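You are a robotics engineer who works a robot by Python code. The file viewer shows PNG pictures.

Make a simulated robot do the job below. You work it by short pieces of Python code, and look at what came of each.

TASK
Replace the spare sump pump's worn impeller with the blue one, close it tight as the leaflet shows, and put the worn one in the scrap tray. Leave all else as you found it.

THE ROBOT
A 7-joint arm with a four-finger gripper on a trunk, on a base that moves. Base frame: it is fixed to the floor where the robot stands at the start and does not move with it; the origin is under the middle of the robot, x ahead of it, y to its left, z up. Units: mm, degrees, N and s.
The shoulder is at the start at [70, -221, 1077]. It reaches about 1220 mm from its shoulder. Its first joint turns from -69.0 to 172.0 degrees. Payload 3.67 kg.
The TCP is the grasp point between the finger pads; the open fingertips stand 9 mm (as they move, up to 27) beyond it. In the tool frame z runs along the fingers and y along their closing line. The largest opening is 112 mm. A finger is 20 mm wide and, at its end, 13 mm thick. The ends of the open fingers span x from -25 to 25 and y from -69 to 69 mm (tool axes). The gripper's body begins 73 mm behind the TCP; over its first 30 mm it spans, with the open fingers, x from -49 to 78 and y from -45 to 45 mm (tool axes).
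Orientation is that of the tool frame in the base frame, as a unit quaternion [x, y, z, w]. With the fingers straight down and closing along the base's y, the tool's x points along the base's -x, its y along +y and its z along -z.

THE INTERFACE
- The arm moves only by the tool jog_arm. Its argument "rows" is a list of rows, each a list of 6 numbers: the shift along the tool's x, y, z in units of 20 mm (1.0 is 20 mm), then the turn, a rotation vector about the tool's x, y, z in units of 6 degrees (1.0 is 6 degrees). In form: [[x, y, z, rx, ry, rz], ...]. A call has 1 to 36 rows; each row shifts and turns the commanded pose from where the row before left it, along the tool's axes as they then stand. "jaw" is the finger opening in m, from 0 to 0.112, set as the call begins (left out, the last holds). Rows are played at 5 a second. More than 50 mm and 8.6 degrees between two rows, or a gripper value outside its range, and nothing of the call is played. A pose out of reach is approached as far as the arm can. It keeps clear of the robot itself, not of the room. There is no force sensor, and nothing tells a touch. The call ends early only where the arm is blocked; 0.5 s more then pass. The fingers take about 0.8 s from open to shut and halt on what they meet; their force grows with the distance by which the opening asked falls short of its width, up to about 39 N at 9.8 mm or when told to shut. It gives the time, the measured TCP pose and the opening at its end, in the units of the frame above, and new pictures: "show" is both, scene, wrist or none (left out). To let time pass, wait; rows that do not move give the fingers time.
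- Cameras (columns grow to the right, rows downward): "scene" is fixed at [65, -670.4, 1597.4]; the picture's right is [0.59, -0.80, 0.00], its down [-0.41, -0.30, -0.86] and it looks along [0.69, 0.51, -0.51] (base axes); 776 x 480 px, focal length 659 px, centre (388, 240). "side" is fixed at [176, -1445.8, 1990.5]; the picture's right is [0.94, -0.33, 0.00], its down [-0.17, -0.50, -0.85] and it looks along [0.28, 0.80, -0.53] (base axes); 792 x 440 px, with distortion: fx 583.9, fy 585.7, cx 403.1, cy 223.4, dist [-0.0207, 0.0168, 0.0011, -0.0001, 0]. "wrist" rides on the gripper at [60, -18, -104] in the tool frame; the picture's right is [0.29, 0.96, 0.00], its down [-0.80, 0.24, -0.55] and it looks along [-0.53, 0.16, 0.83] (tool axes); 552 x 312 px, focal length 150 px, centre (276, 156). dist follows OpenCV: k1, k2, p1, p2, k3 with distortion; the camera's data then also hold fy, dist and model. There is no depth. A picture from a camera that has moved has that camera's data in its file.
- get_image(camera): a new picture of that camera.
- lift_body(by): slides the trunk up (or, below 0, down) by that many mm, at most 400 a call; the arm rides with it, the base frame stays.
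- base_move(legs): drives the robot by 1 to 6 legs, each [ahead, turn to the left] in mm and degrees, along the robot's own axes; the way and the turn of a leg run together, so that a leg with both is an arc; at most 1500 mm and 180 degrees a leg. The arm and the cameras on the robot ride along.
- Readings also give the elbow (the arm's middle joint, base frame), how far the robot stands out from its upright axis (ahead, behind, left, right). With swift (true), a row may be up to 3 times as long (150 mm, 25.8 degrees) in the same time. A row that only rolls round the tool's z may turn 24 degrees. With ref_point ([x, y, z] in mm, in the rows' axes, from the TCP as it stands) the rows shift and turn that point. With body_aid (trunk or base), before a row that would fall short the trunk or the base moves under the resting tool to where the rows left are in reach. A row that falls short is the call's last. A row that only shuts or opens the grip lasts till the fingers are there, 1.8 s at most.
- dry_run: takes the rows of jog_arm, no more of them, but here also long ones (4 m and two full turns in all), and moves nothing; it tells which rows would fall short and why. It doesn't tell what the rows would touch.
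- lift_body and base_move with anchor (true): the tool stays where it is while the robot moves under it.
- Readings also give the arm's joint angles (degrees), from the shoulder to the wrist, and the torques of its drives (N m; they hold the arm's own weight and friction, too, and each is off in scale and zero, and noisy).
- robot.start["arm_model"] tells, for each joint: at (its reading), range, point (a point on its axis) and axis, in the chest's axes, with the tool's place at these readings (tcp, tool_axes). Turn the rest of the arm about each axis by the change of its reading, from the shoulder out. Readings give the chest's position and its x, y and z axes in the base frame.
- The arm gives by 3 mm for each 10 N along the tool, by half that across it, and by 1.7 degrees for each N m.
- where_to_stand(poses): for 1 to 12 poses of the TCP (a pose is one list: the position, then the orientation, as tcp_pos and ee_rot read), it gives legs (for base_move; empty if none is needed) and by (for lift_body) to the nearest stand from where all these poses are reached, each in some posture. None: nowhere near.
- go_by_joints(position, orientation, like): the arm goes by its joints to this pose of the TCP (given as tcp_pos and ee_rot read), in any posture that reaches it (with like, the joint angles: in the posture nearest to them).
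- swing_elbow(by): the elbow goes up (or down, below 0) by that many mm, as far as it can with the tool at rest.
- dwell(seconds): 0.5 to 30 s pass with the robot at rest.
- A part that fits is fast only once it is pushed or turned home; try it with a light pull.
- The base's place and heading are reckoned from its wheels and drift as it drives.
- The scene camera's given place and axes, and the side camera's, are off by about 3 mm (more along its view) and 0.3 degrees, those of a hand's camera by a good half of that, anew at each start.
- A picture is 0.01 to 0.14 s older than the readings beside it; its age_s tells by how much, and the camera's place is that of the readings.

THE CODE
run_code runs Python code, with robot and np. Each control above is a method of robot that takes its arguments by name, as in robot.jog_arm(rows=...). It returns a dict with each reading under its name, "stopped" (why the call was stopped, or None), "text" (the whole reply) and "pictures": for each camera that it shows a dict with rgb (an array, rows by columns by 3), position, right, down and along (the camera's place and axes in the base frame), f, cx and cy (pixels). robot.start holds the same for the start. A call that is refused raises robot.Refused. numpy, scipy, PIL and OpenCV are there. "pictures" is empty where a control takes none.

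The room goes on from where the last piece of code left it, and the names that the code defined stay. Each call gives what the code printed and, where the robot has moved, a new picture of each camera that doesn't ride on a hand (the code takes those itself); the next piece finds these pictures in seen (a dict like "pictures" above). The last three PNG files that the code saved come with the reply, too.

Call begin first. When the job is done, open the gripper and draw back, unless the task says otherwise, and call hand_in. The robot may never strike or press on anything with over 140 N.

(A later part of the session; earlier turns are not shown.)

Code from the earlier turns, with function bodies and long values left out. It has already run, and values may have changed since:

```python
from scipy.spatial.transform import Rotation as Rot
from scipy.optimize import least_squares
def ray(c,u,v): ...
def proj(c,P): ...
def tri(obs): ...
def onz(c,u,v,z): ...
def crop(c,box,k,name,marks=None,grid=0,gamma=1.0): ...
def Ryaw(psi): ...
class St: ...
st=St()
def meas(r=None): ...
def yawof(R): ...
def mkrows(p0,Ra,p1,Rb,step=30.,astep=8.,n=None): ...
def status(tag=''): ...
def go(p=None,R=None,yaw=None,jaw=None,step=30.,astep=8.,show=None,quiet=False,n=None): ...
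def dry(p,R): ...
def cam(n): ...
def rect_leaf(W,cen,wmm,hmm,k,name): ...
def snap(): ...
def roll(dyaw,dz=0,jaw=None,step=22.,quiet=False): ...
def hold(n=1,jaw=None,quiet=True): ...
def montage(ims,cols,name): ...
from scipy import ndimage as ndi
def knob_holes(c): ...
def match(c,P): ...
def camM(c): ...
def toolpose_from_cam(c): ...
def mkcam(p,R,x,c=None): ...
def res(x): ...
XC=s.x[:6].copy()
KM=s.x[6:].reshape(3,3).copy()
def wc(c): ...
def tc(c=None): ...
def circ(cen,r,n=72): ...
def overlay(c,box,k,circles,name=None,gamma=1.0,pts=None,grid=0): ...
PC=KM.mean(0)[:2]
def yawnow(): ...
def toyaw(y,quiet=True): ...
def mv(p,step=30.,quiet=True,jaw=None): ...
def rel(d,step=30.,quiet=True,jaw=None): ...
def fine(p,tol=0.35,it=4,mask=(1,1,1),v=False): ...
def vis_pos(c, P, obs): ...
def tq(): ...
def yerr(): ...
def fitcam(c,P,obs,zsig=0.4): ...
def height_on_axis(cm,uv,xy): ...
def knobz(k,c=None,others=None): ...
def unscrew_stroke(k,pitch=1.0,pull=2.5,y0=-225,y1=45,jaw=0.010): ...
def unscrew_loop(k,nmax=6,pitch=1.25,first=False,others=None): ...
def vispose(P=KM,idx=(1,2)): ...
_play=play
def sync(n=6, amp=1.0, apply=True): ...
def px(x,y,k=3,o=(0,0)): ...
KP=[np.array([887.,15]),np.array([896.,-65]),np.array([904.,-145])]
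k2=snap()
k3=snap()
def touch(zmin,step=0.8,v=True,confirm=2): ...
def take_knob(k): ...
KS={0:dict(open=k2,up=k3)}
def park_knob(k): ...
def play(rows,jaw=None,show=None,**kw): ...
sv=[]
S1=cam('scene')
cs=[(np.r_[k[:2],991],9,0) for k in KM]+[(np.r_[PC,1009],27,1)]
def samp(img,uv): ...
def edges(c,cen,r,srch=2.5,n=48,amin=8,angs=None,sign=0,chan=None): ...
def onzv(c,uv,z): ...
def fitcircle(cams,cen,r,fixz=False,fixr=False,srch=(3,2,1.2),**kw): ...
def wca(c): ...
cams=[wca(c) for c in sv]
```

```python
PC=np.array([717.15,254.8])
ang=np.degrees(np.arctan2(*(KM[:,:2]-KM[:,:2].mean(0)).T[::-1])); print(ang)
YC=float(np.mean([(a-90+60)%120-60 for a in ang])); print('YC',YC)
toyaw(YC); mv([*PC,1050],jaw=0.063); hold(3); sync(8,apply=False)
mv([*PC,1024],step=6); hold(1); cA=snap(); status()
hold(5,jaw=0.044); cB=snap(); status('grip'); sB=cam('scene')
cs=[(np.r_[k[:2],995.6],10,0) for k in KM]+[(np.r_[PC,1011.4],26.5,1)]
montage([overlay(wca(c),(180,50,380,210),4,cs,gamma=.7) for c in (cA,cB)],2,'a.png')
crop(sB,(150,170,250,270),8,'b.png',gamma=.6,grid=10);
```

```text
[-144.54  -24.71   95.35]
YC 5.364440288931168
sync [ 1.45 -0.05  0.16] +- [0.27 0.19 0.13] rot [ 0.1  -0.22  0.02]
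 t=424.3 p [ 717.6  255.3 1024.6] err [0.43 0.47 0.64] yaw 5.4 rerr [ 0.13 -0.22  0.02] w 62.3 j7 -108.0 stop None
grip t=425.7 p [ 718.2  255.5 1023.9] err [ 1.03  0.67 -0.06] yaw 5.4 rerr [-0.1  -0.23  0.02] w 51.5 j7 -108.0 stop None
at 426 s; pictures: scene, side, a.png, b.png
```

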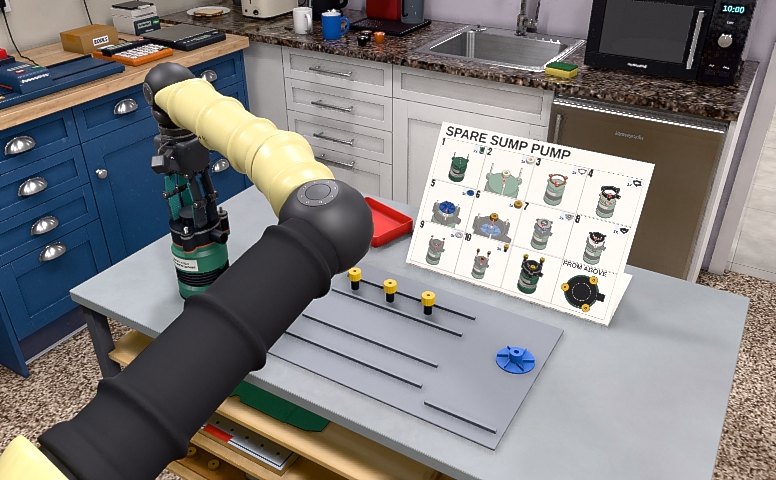

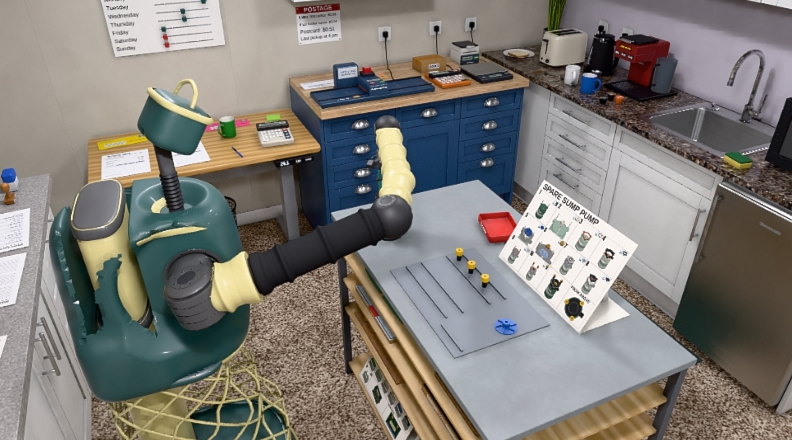

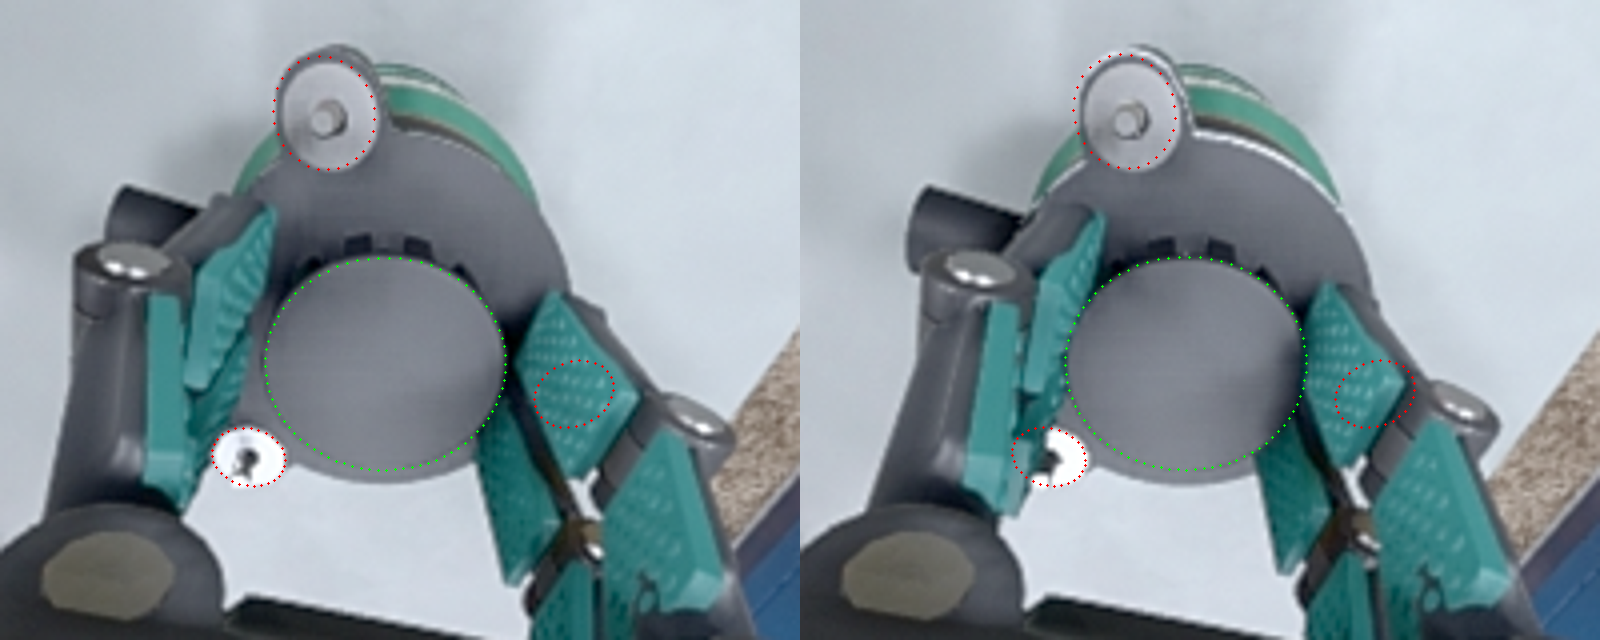

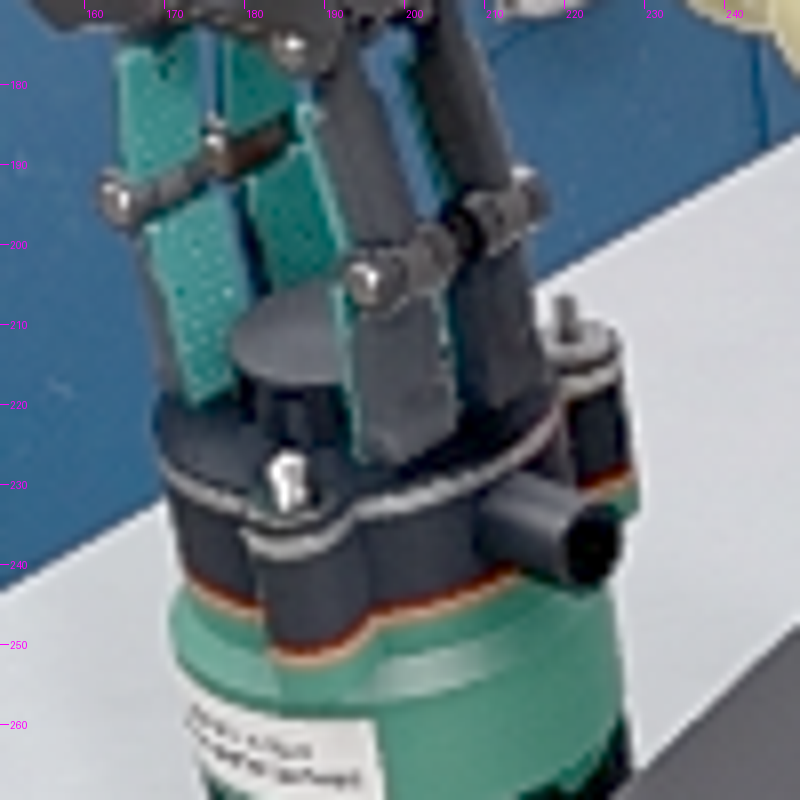

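```python
rel([-0.8,-0.2,0]); cB2=snap(); cov_ref=dict(pc=st.p.copy(),R=st.R.copy(),snap=cB2)
ims=[];ws=[]
for d in (4,5,5,6,12):
    rel([0,0,d],step=1.5); status(); ims.append(cam('scene')); ws.append(snap())
montage([crop(c,(155,170,245,260),4,None,gamma=.6) for c in ims[1:]],4,'a.png')
montage([crop(c,(190,50,350,190),5,None,gamma=.7) for c in (ws[1],ws[-1])],2,'b.png')
cov_held=ws[-1]
```

```text
t=427.2 p [ 717.4  254.3 1027.2] err [ 1.03 -0.33 -0.76] yaw 5.4 rerr [ 0.01 -0.23  0.02] w 51.5 j7 -108.0 stop None
 t=428.3 p [ 718.6  254.9 1032.5] err [ 2.23  0.27 -0.46] yaw 5.4 rerr [ 0.01 -0.23  0.02] w 51.5 j7 -108.1 stop None
 t=429.3 p [ 716.6  253.9 1037.8] err [ 0.23 -0.73 -0.16] yaw 5.4 rerr [ 0.01 -0.23  0.02] w 51.5 j7 -108.2 stop None
 t=430.4 p [ 716.4  254.1 1044.7] err [ 0.03 -0.53  0.74] yaw 5.4 rerr [ 0.01 -0.23  0.02] w 51.5 j7 -108.3 stop None
 t=432.3 p [ 717.2  254.9 1054.8] err [ 0.83  0.27 -1.16] yaw 5.4 rerr [ 0.01 -0.23  0.02] w 51.5 j7 -108.5 stop None
at 432 s; pictures: scene, side, a.png, b.png
```

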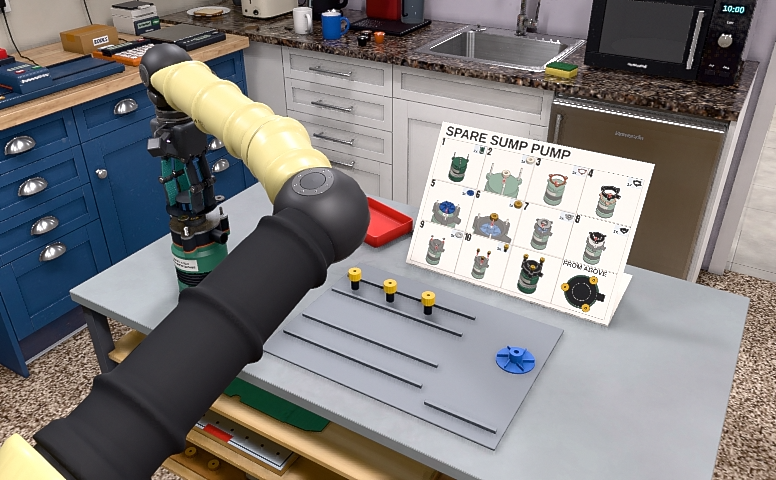

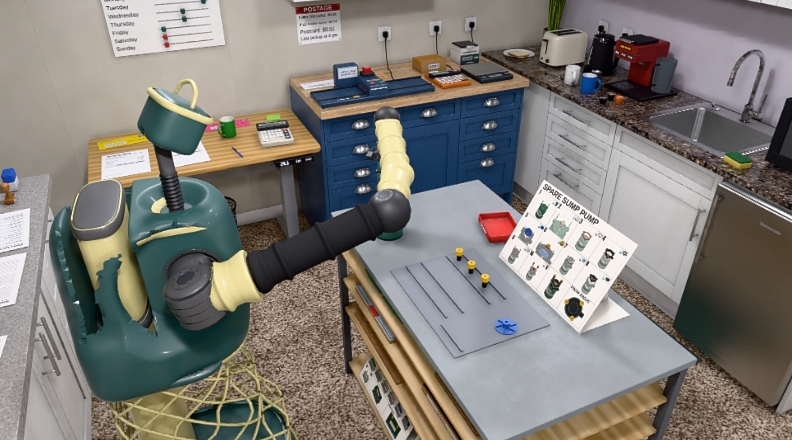

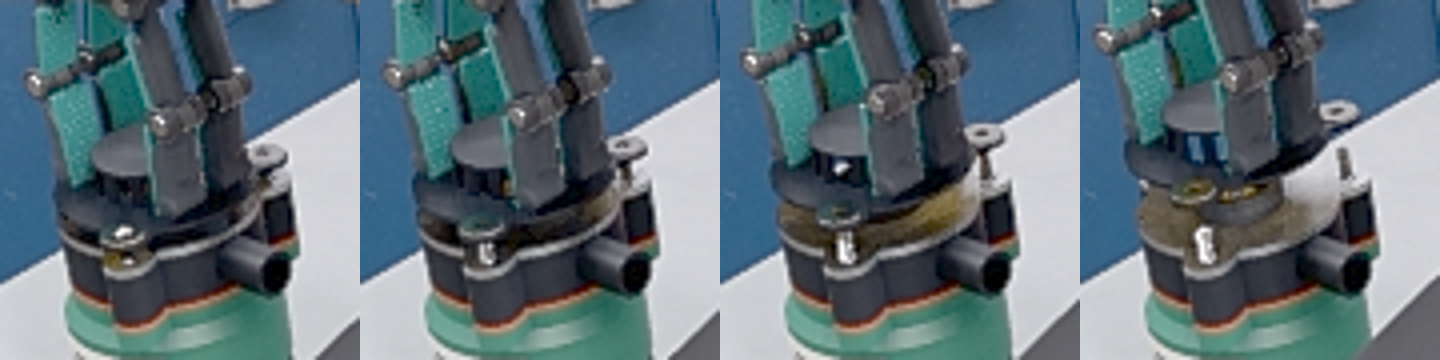

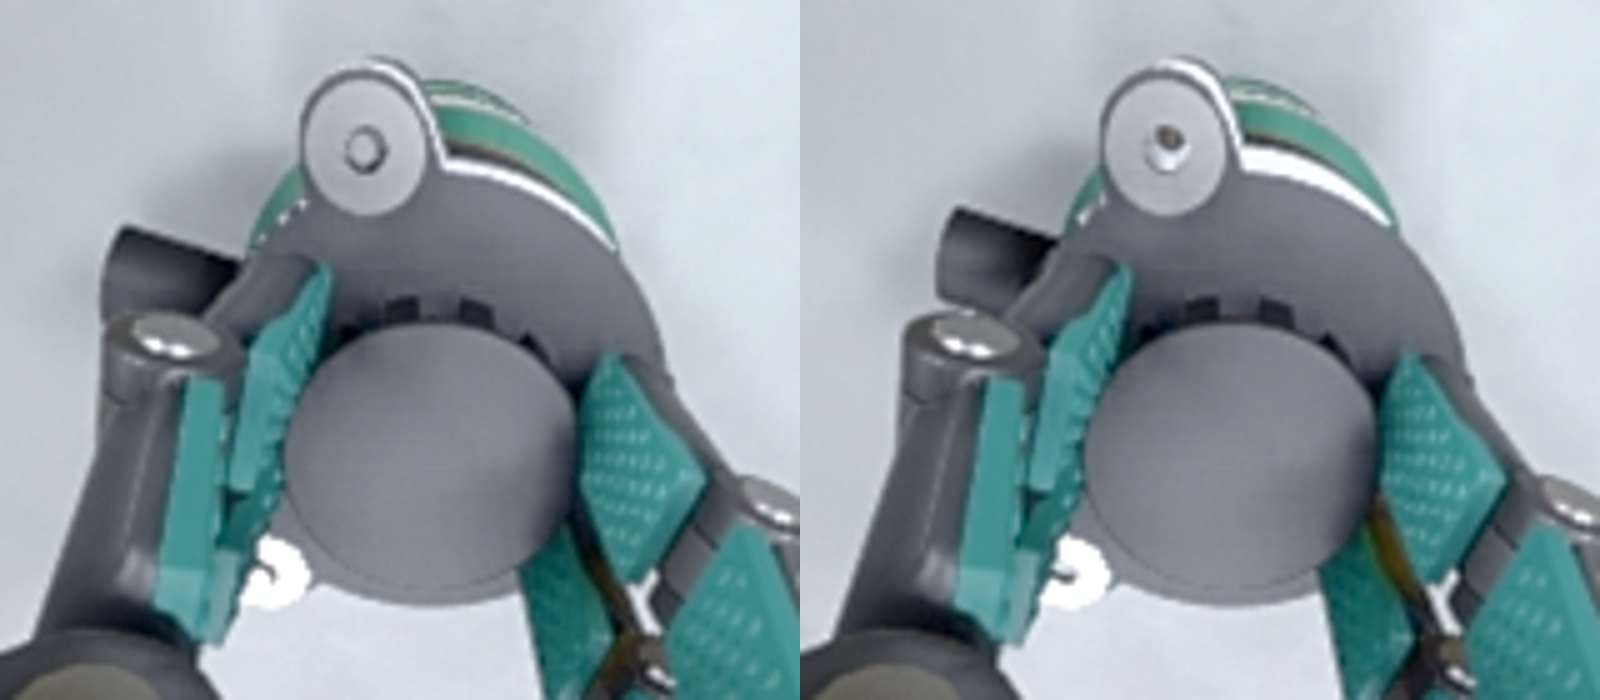

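```python
def smooth(p,vmax=14.,R=None):
    # eased straight move, orientation kept
    p=np.array(p,float); d=p-st.p; L=np.linalg.norm(d); n=int(max(2,np.ceil(L/vmax*1.57)))
    while n>36 and L*1.57/36<=vmax*1.3: n=36
    s=(1-np.cos(np.pi*np.arange(n+1)/n))/2
    return play([list(st.R.T@d*x/20)+[0,0,0] for x in np.diff(s)])
def touch(zmin,step=0.8,v=True,confirm=2,base=None):
    prev=meas()[0]; n=0; log=[]; ok=False; E=[prev[2]-st.p[2]]
    while st.p[2]-step>=zmin-1e-6:
        rel([0,0,-step]); p=meas()[0]; d=p-prev; prev=p; e=p[2]-st.p[2]
        fro=abs(d[2])<0.3 and np.abs(d[:2]).max()<0.45
        log.append('%.1f:%+.1f%s'%(st.p[2],e,'F' if fro else ''))
        n=n+1 if fro else 0
        b=base if base is not None else np.median(E[:5])
        if n>=confirm or e-b>3.2: ok=True; break
        E.append(e)
    if v: print(' '.join(log))
    return ok
def ribpt(t): return np.array([732.1,33.3])+t*np.array([0.0985,-0.995])
CP=ribpt(62); PP=ribpt(205)
smooth([st.p[0],st.p[1],1075]); smooth([*CP,1060],vmax=16); smooth([*CP,886],vmax=16); hold(1)
print(touch(870)); status()
c=snap(); crop(c,(150,30,400,210),5,'a.png',gamma=.7);
```

```text
885.2:-0.6 884.4:-1.9 883.6:-1.6 882.8:-0.3 882.0:+0.5F 881.2:+0.8 880.4:+1.6F 879.6:+2.4F
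True
 t=447.0 p [739.6 -27.2 882. ] err [1.42 1.18 2.44] yaw 5.4 rerr [-0.1  -0.23  0.02] w 51.5 j7 -116.4 stop None
at 447 s; pictures: scene, side, a.png
```

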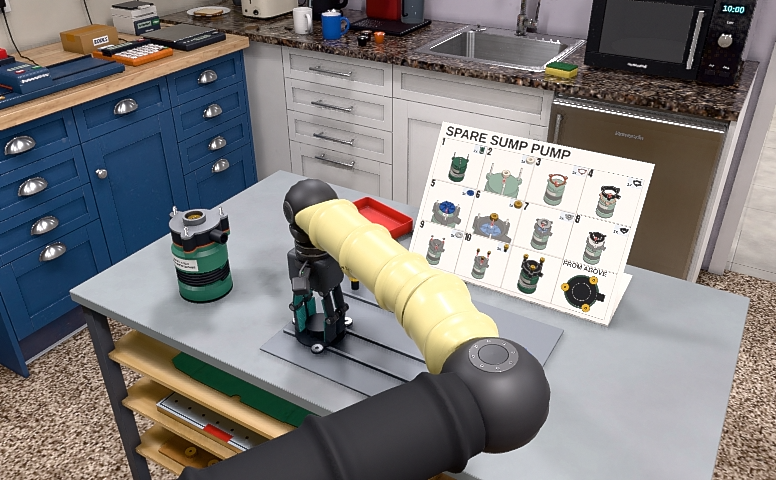

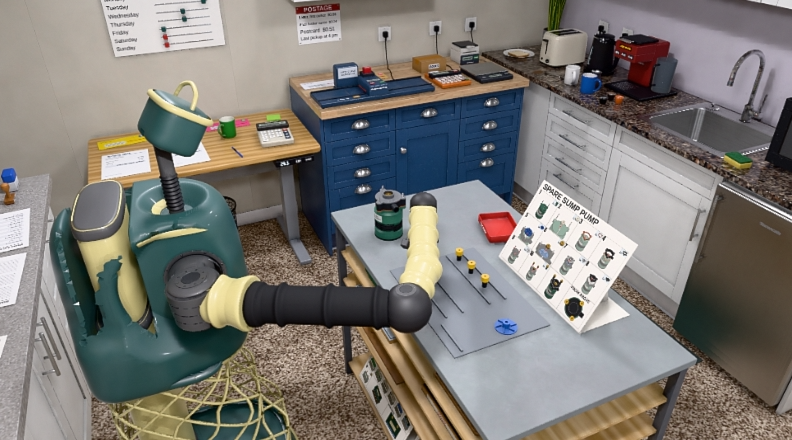

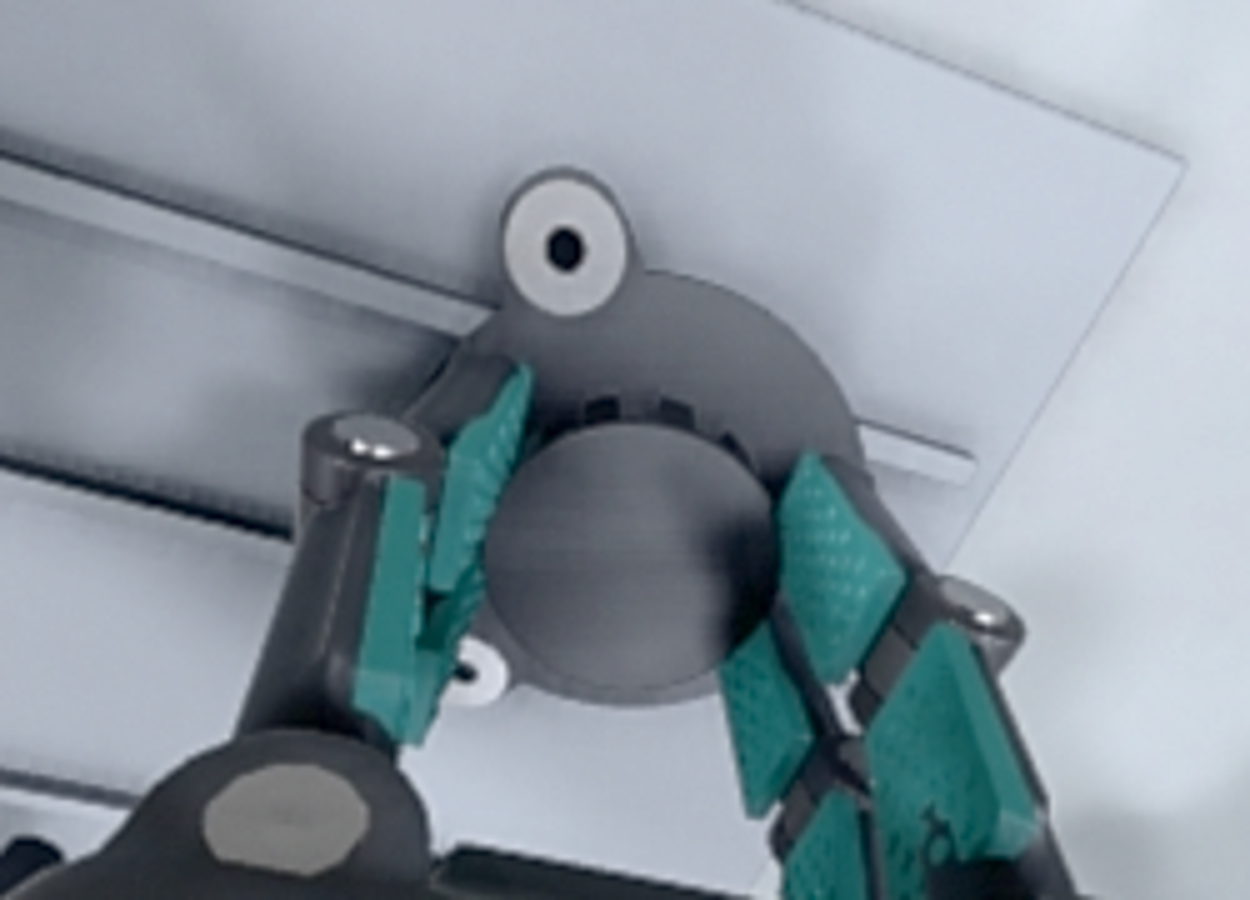

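```python
rel([0,0,882.4-st.p[2]]); hold(3,jaw=0.050); hold(3,jaw=0.056); hold(3,jaw=0.063)
cov_put=snap()
rel([0,0,30],step=6); hold(4,jaw=0.112); cov_top=snap()
smooth([CP[0],CP[1],1060],vmax=35); mv([*PC,1060]); mv([*PC,1040]); sync(8,apply=False)
sv=[]
for y in (YC,YC-60,YC-120,YC-180):
    toyaw(y); hold(1); sv.append(snap())
toyaw(YC); S1=cam('scene')
montage([crop(c,(190,50,370,200),4,None,gamma=.7) for c in (cov_put,cov_top)],2,'a.png')
montage([crop(c,(210,55,350,180),5,None,gamma=.8) for c in sv],2,'b.png')
crop(S1,(160,195,240,260),12,'c.png',gamma=.7,grid=10);
```

```text
sync [0.68 1.16 0.41] +- [0.21 0.33 0.16] rot [ 0.01 -0.11  0.02]
at 469 s; pictures: scene, side, a.png, b.png, c.png
```

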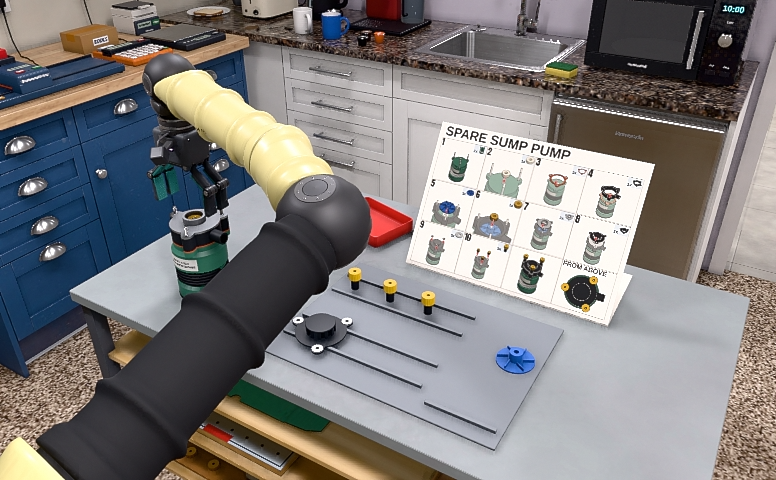

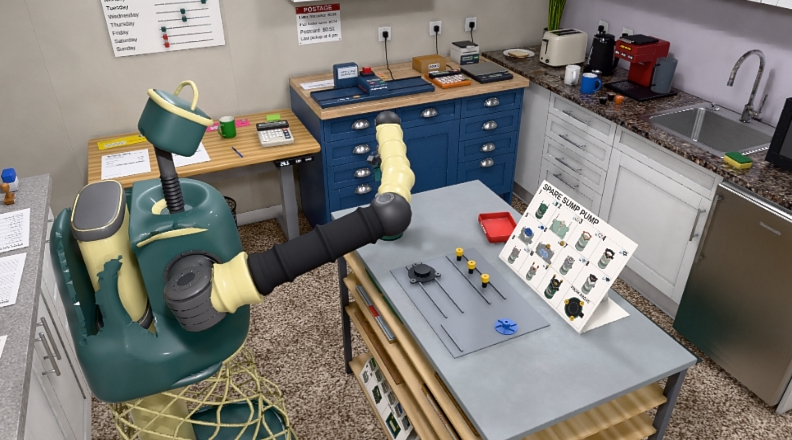

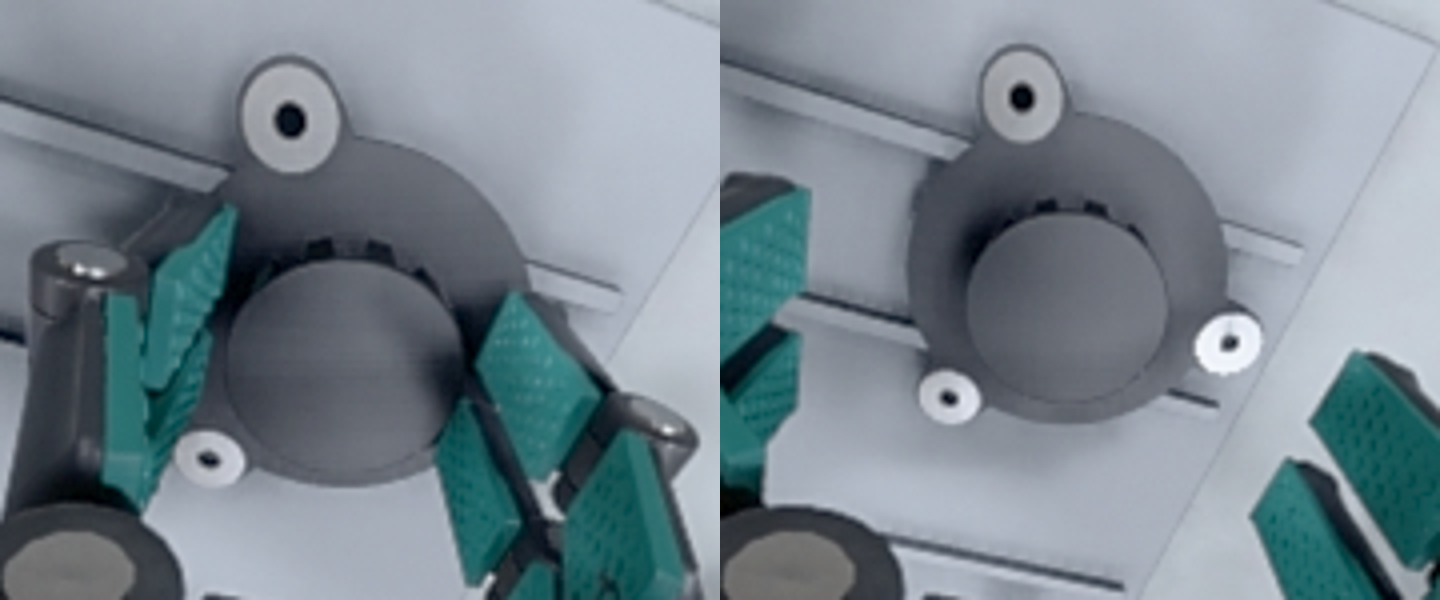

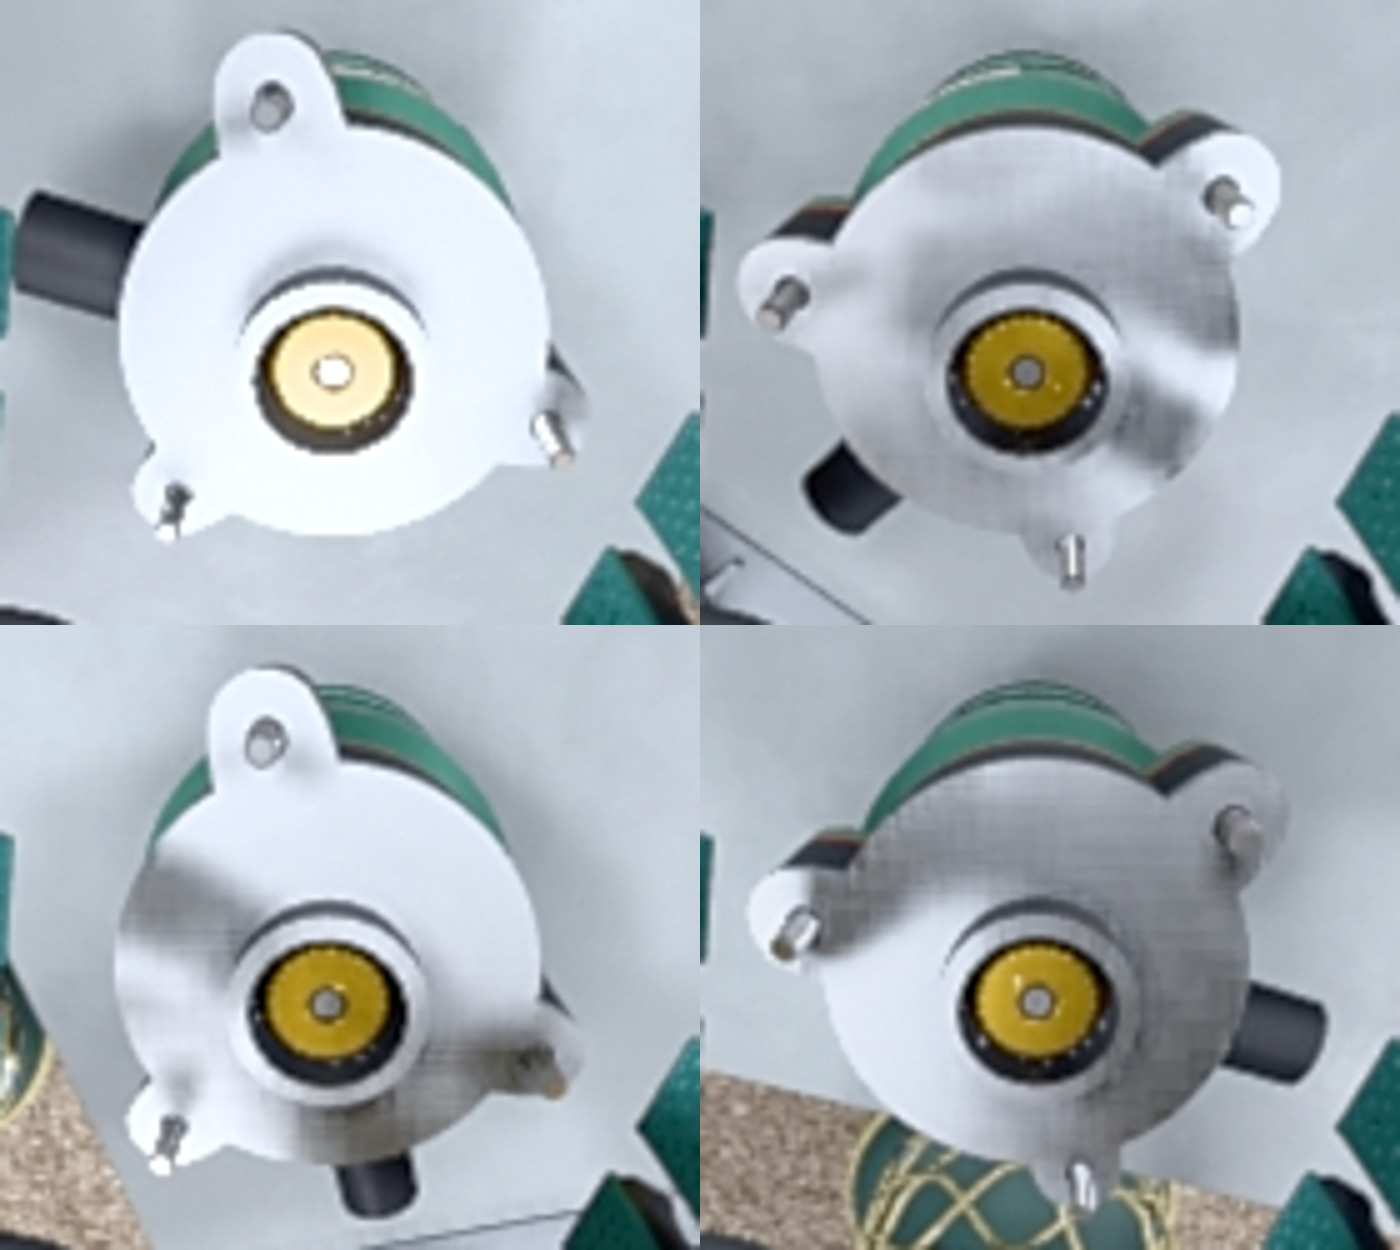

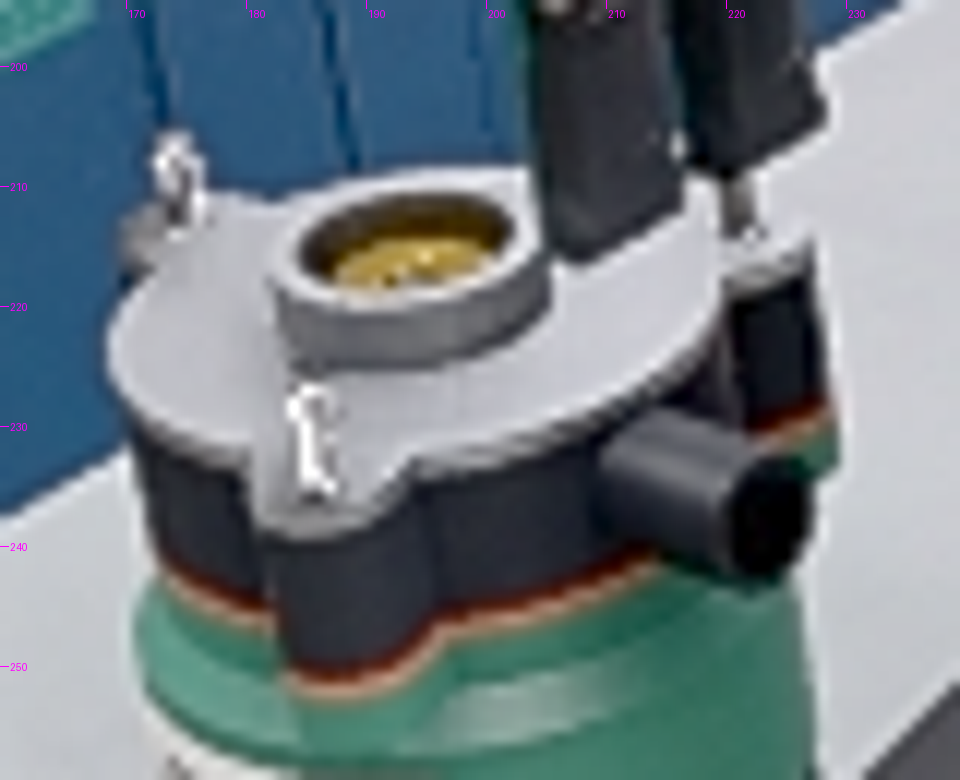

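```python
st.p=st.p+np.array([0.7,0.9,0.3])
for c in sv: c['pc']=c['pc']+np.array([0.7,0.9,0.3])
cams=[wca(c) for c in sv]
print('collar inner',fitcircle(cams,np.r_[PC,1000],16.5,sign=1))
print('plate rim',fitcircle(cams,np.r_[PC,990],46))
print('nut top',fitcircle(cams,np.r_[PC,995],13,chan=[1,0,-1],sign=-1))
print('shaft',fitcircle(cams,np.r_[PC,995],3.5,chan=[1,0,-1],sign=1,n=16))
P=lambda i,x,y:(cams[i],)+px(x-(i%2)*700,y-(i//2)*625,5,(210,55))
SA=tri([P(0,268,110),P(1,771,318),P(2,163,1163),P(3,1083,1202)])
SB=tri([P(0,168,532),P(1,1072,581),P(2,554,1088),P(3,1246,841)])
SC=tri([P(0,560,459),P(1,1239,214),P(2,263,749),P(3,787,943)])
print(SA,SB,SC,sep='\n')
cs=[(np.r_[PC,1000],21,0),(np.r_[PC,1000],16.5,1),(np.r_[PC,990],21,2)]+[(s[0],2.5,0) for s in (SA,SB,SC)]+[(np.r_[s[0][:2],990],3.5,1) for s in (SA,SB,SC)]
montage([overlay(c,(210,55,350,180),6,cs,gamma=1.2) for c in cams[1::2]],2,'b.png')
```

```text
collar inner (array([ 716.96,  255.14, 1002.75,   16.41]), np.float64(0.15516132474461664), 182)
plate rim (array([717.18, 254.91, 989.69,  46.45]), np.float64(0.27476439834666166), 157)
nut top (array([717.31, 254.63, 994.66,  12.78]), np.float64(0.25518393886803103), 181)
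shaft (array([717.23, 254.85, 994.9 ,   3.6 ]), np.float64(0.24815727866530635), 66)
(array([ 675.06,  225.13, 1002.23]), [array([-1.09, -0.04]), array([ 0.31, -0.23]), array([ 0.65, -1.08]), array([-0.13,  1.27])])
(array([ 763.49,  233.27, 1004.56]), [array([-0.08, -0.63]), array([0.5 , 0.35]), array([ 0.45, -0.24]), array([-0.09,  0.73])])
(array([ 713.69,  305.93, 1003.74]), [array([-0.71, -0.66]), array([0.25, 0.35]), array([ 0.81, -0.38]), array([-1.  ,  0.75])])
at 469 s; pictures: b.png
```

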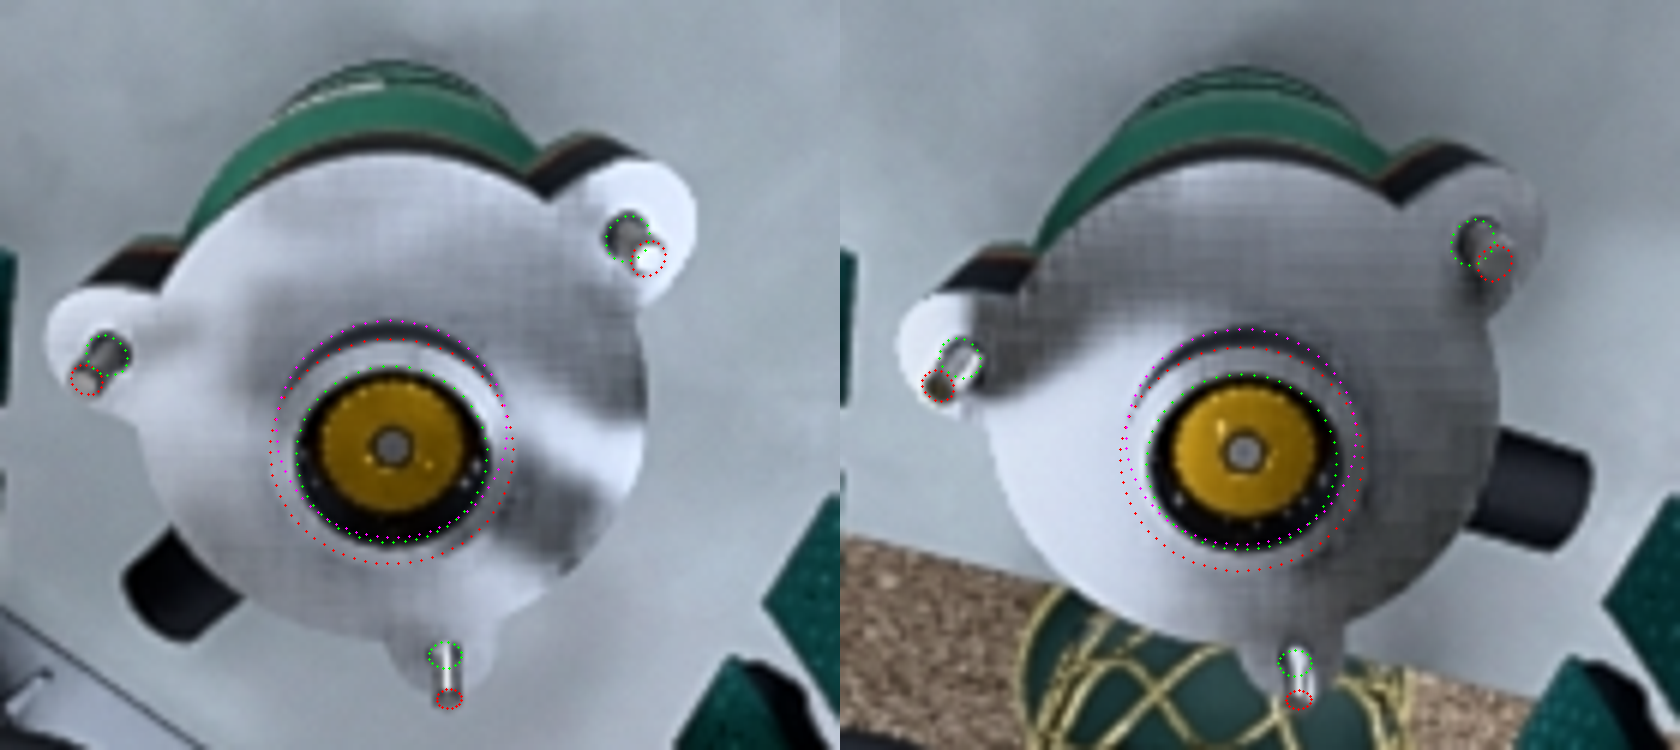

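```python
sv_plate=sv; STUD=np.array([SA[0],SB[0],SC[0]]); PC=np.array([717.2,254.8])
mv([*PC,1040],jaw=0.054); hold(3); mv([*PC,1018.3],step=5); hold(1); pA=snap(); status()
hold(5,jaw=0.032); pB=snap(); status('grip')
pl_ref=dict(pc=st.p.copy(),R=st.R.copy(),snap=pB,pre=pA)
ims=[];ws=[]
for d in (4,6,8,14):
    rel([0,0,d],step=2); status(); ims.append(cam('scene')); ws.append(snap())
montage([crop(c,(155,170,245,260),4,None,gamma=.6) for c in ims],4,'a.png')
montage([crop(c,(190,50,350,190),4,None,gamma=.9) for c in (pA,pB,ws[1],ws[-1])],2,'b.png')
pl_held=ws[-1]; pl_lift=ws
```

```text
t=471.9 p [ 717.3  254.4 1020.1] err [ 0.13 -0.43  1.84] yaw 5.5 rerr [ 0.12 -0.11  0.14] w 54.0 j7 -108.2 stop None
grip t=473.5 p [ 717.9  254.4 1020.9] err [ 0.73 -0.43  2.64] yaw 5.5 rerr [ 0.23 -0.1   0.14] w 38.2 j7 -108.2 stop None
 t=474.3 p [ 718.3  254.3 1021. ] err [ 1.13 -0.53 -1.26] yaw 5.5 rerr [ 0.12 -0.11  0.14] w 38.2 j7 -108.2 stop None
 t=475.3 p [ 717.   256.1 1027.2] err [-0.17  1.27 -1.06] yaw 5.5 rerr [ 0.23 -0.1   0.14] w 38.2 j7 -108.4 stop None
 t=476.5 p [ 717.4  255.9 1036. ] err [ 0.23  1.07 -0.26] yaw 5.5 rerr [ 0.12 -0.11  0.14] w 38.2 j7 -108.4 stop None
 t=478.4 p [ 716.1  254.4 1050.1] err [-1.07 -0.43 -0.16] yaw 5.5 rerr [ 0.12 -0.11  0.14] w 38.2 j7 -108.5 stop None
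at 478 s; pictures: scene, side, a.png, b.png
```

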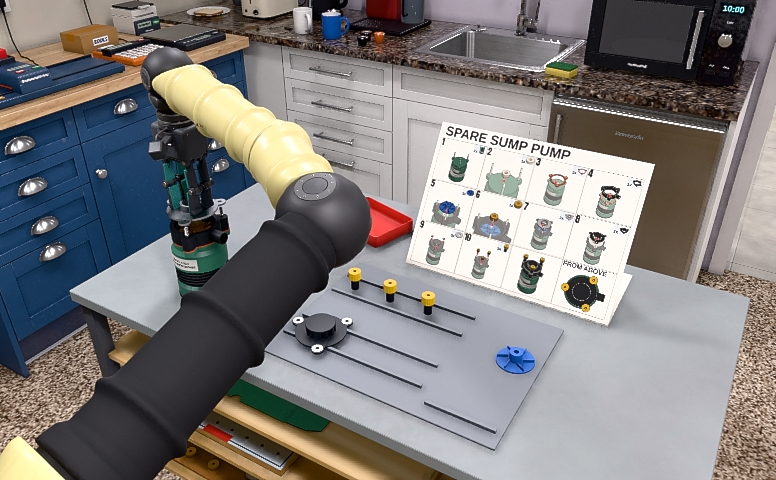

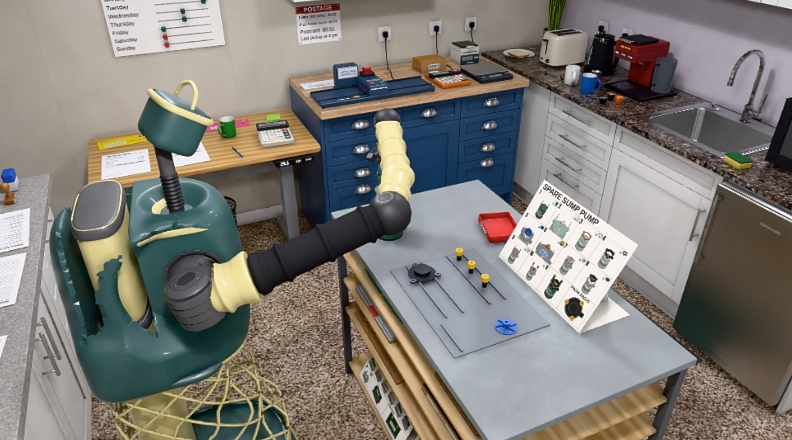

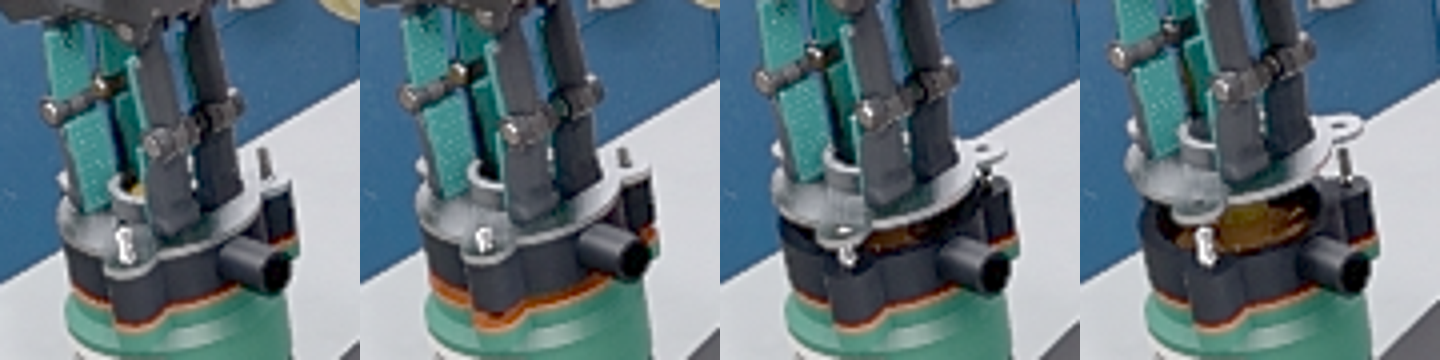

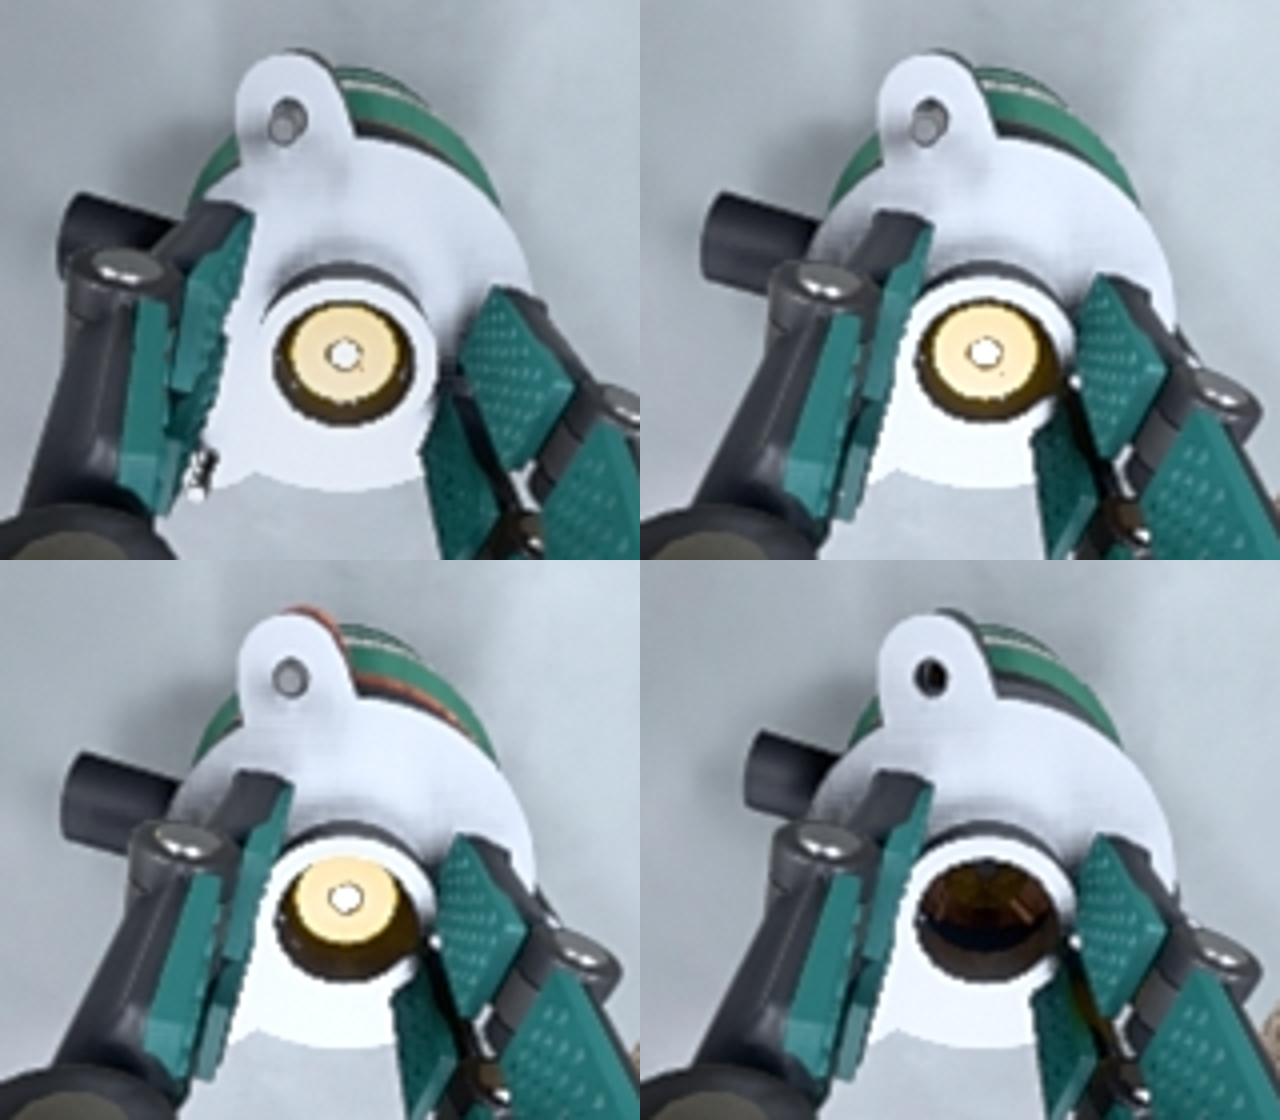

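```python
smooth([st.p[0],st.p[1],1075]); sP=cam('scene'); smooth([*PP,1050],vmax=25); smooth([*PP,893],vmax=20); hold(1)
print(touch(870)); status()
c=snap(); crop(c,(150,30,400,210),4,'a.png',gamma=.9);
montage([crop(x,(160,170,240,270),7,None,gamma=.6) for x in (S1,sP,cam('scene'))],3,'b.png')
```

```text
892.2:-0.7 891.4:-1.0 890.6:-0.4 889.8:-1.0 889.0:-1.3 888.2:-0.6F 887.4:-1.1 886.6:+0.0 885.8:-1.2 885.0:-0.5F 884.2:+0.0F
True
 t=493.6 p [ 752.3 -171.6  884.2] err [ 0.02 -0.92  0.04] yaw 5.5 rerr [ 0.23 -0.1   0.14] w 38.2 j7 -127.4 stop None
at 494 s; pictures: scene, side, a.png, b.png
```

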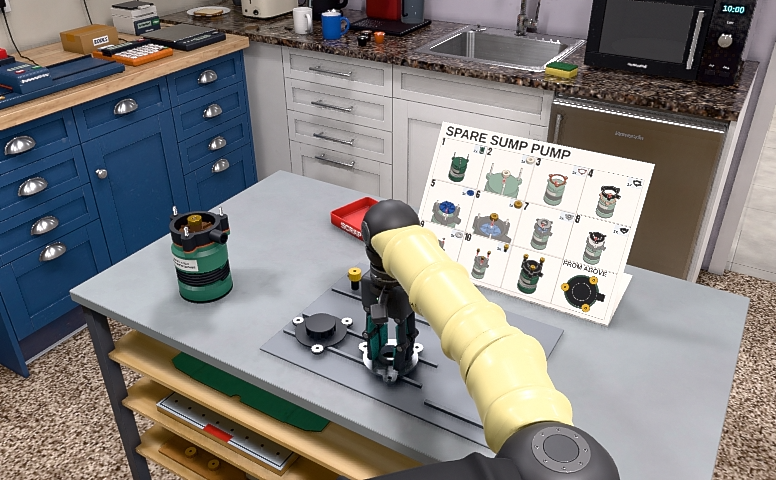

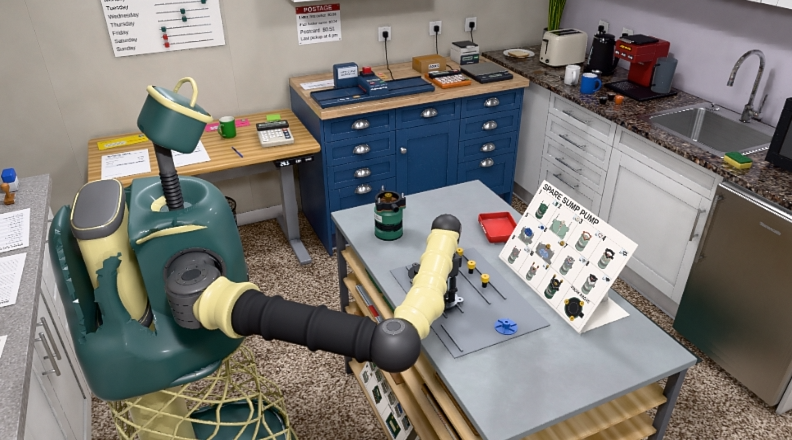

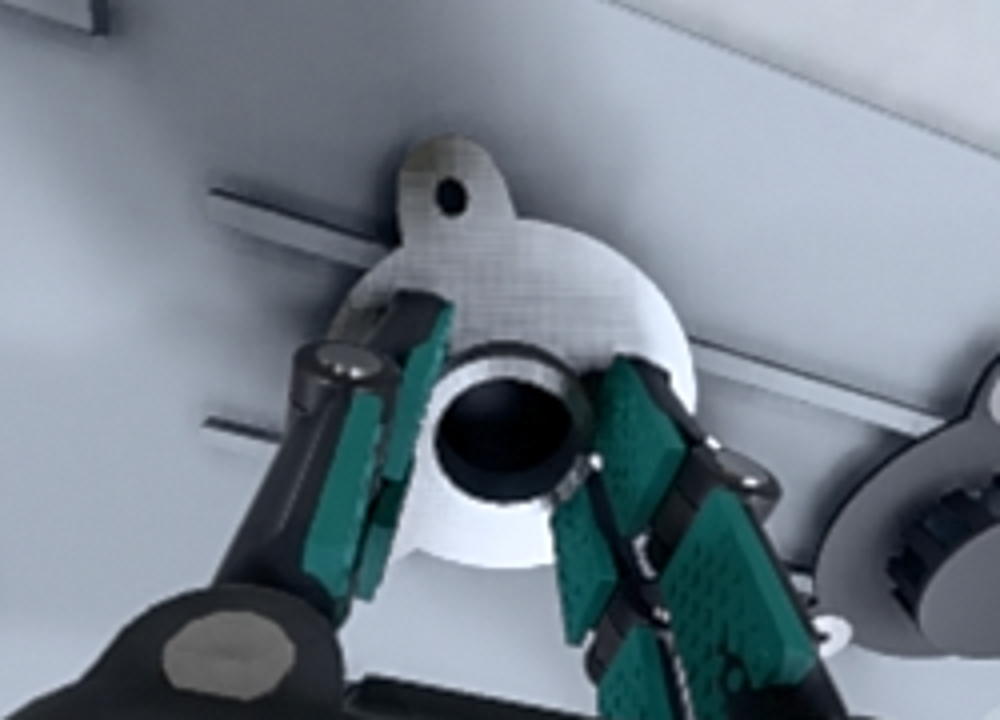

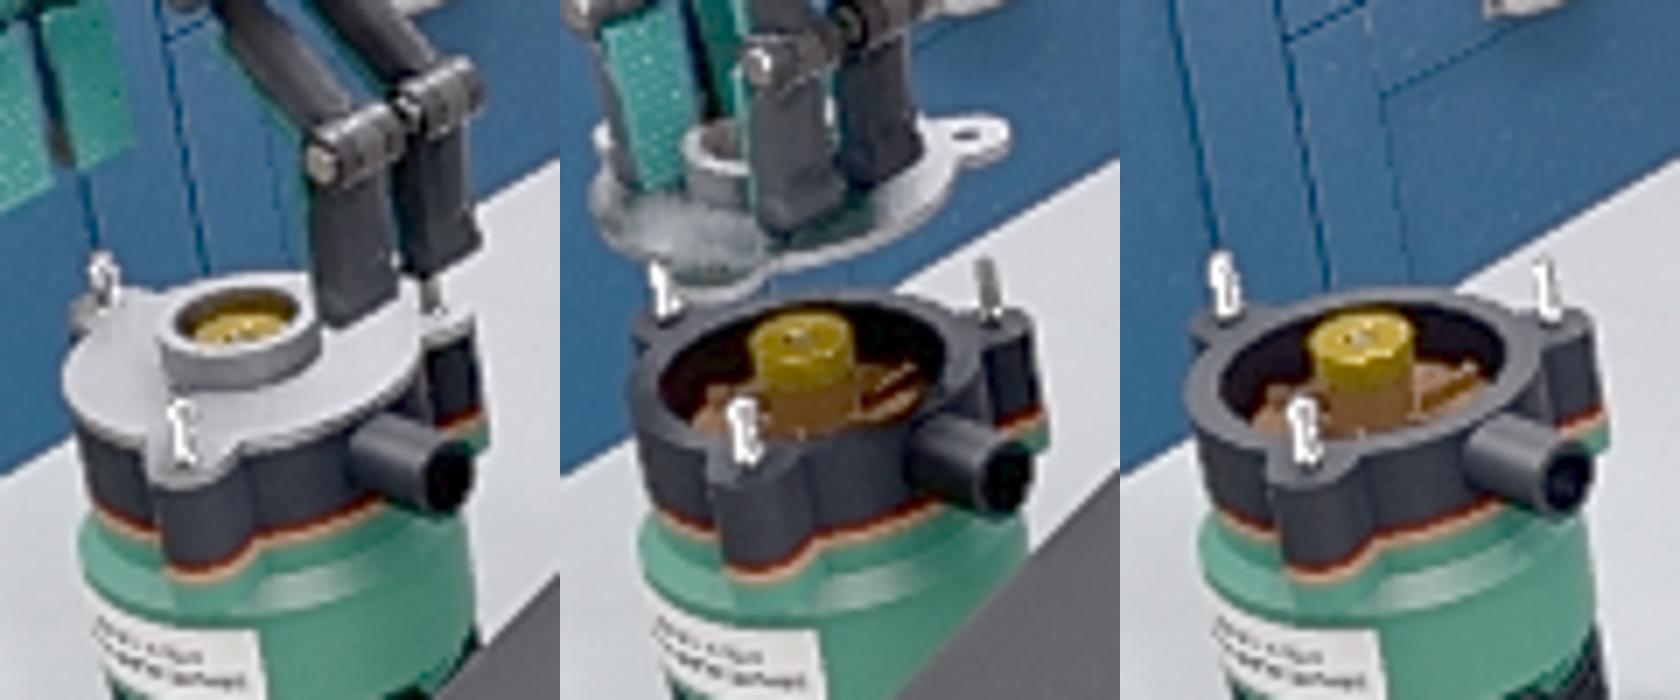

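```python
print(touch(876,base=-0.8,confirm=3)); status()
```

```text
883.4:+0.4 882.6:+1.2F 881.8:+2.0F 881.0:+2.8F
True
 t=495.4 p [ 751.8 -172.5  883.8] err [-0.48 -1.82  2.84] yaw 5.5 rerr [ 0.23 -0.1   0.14] w 38.2 j7 -127.5 stop None
at 495 s; pictures: scene, side
```

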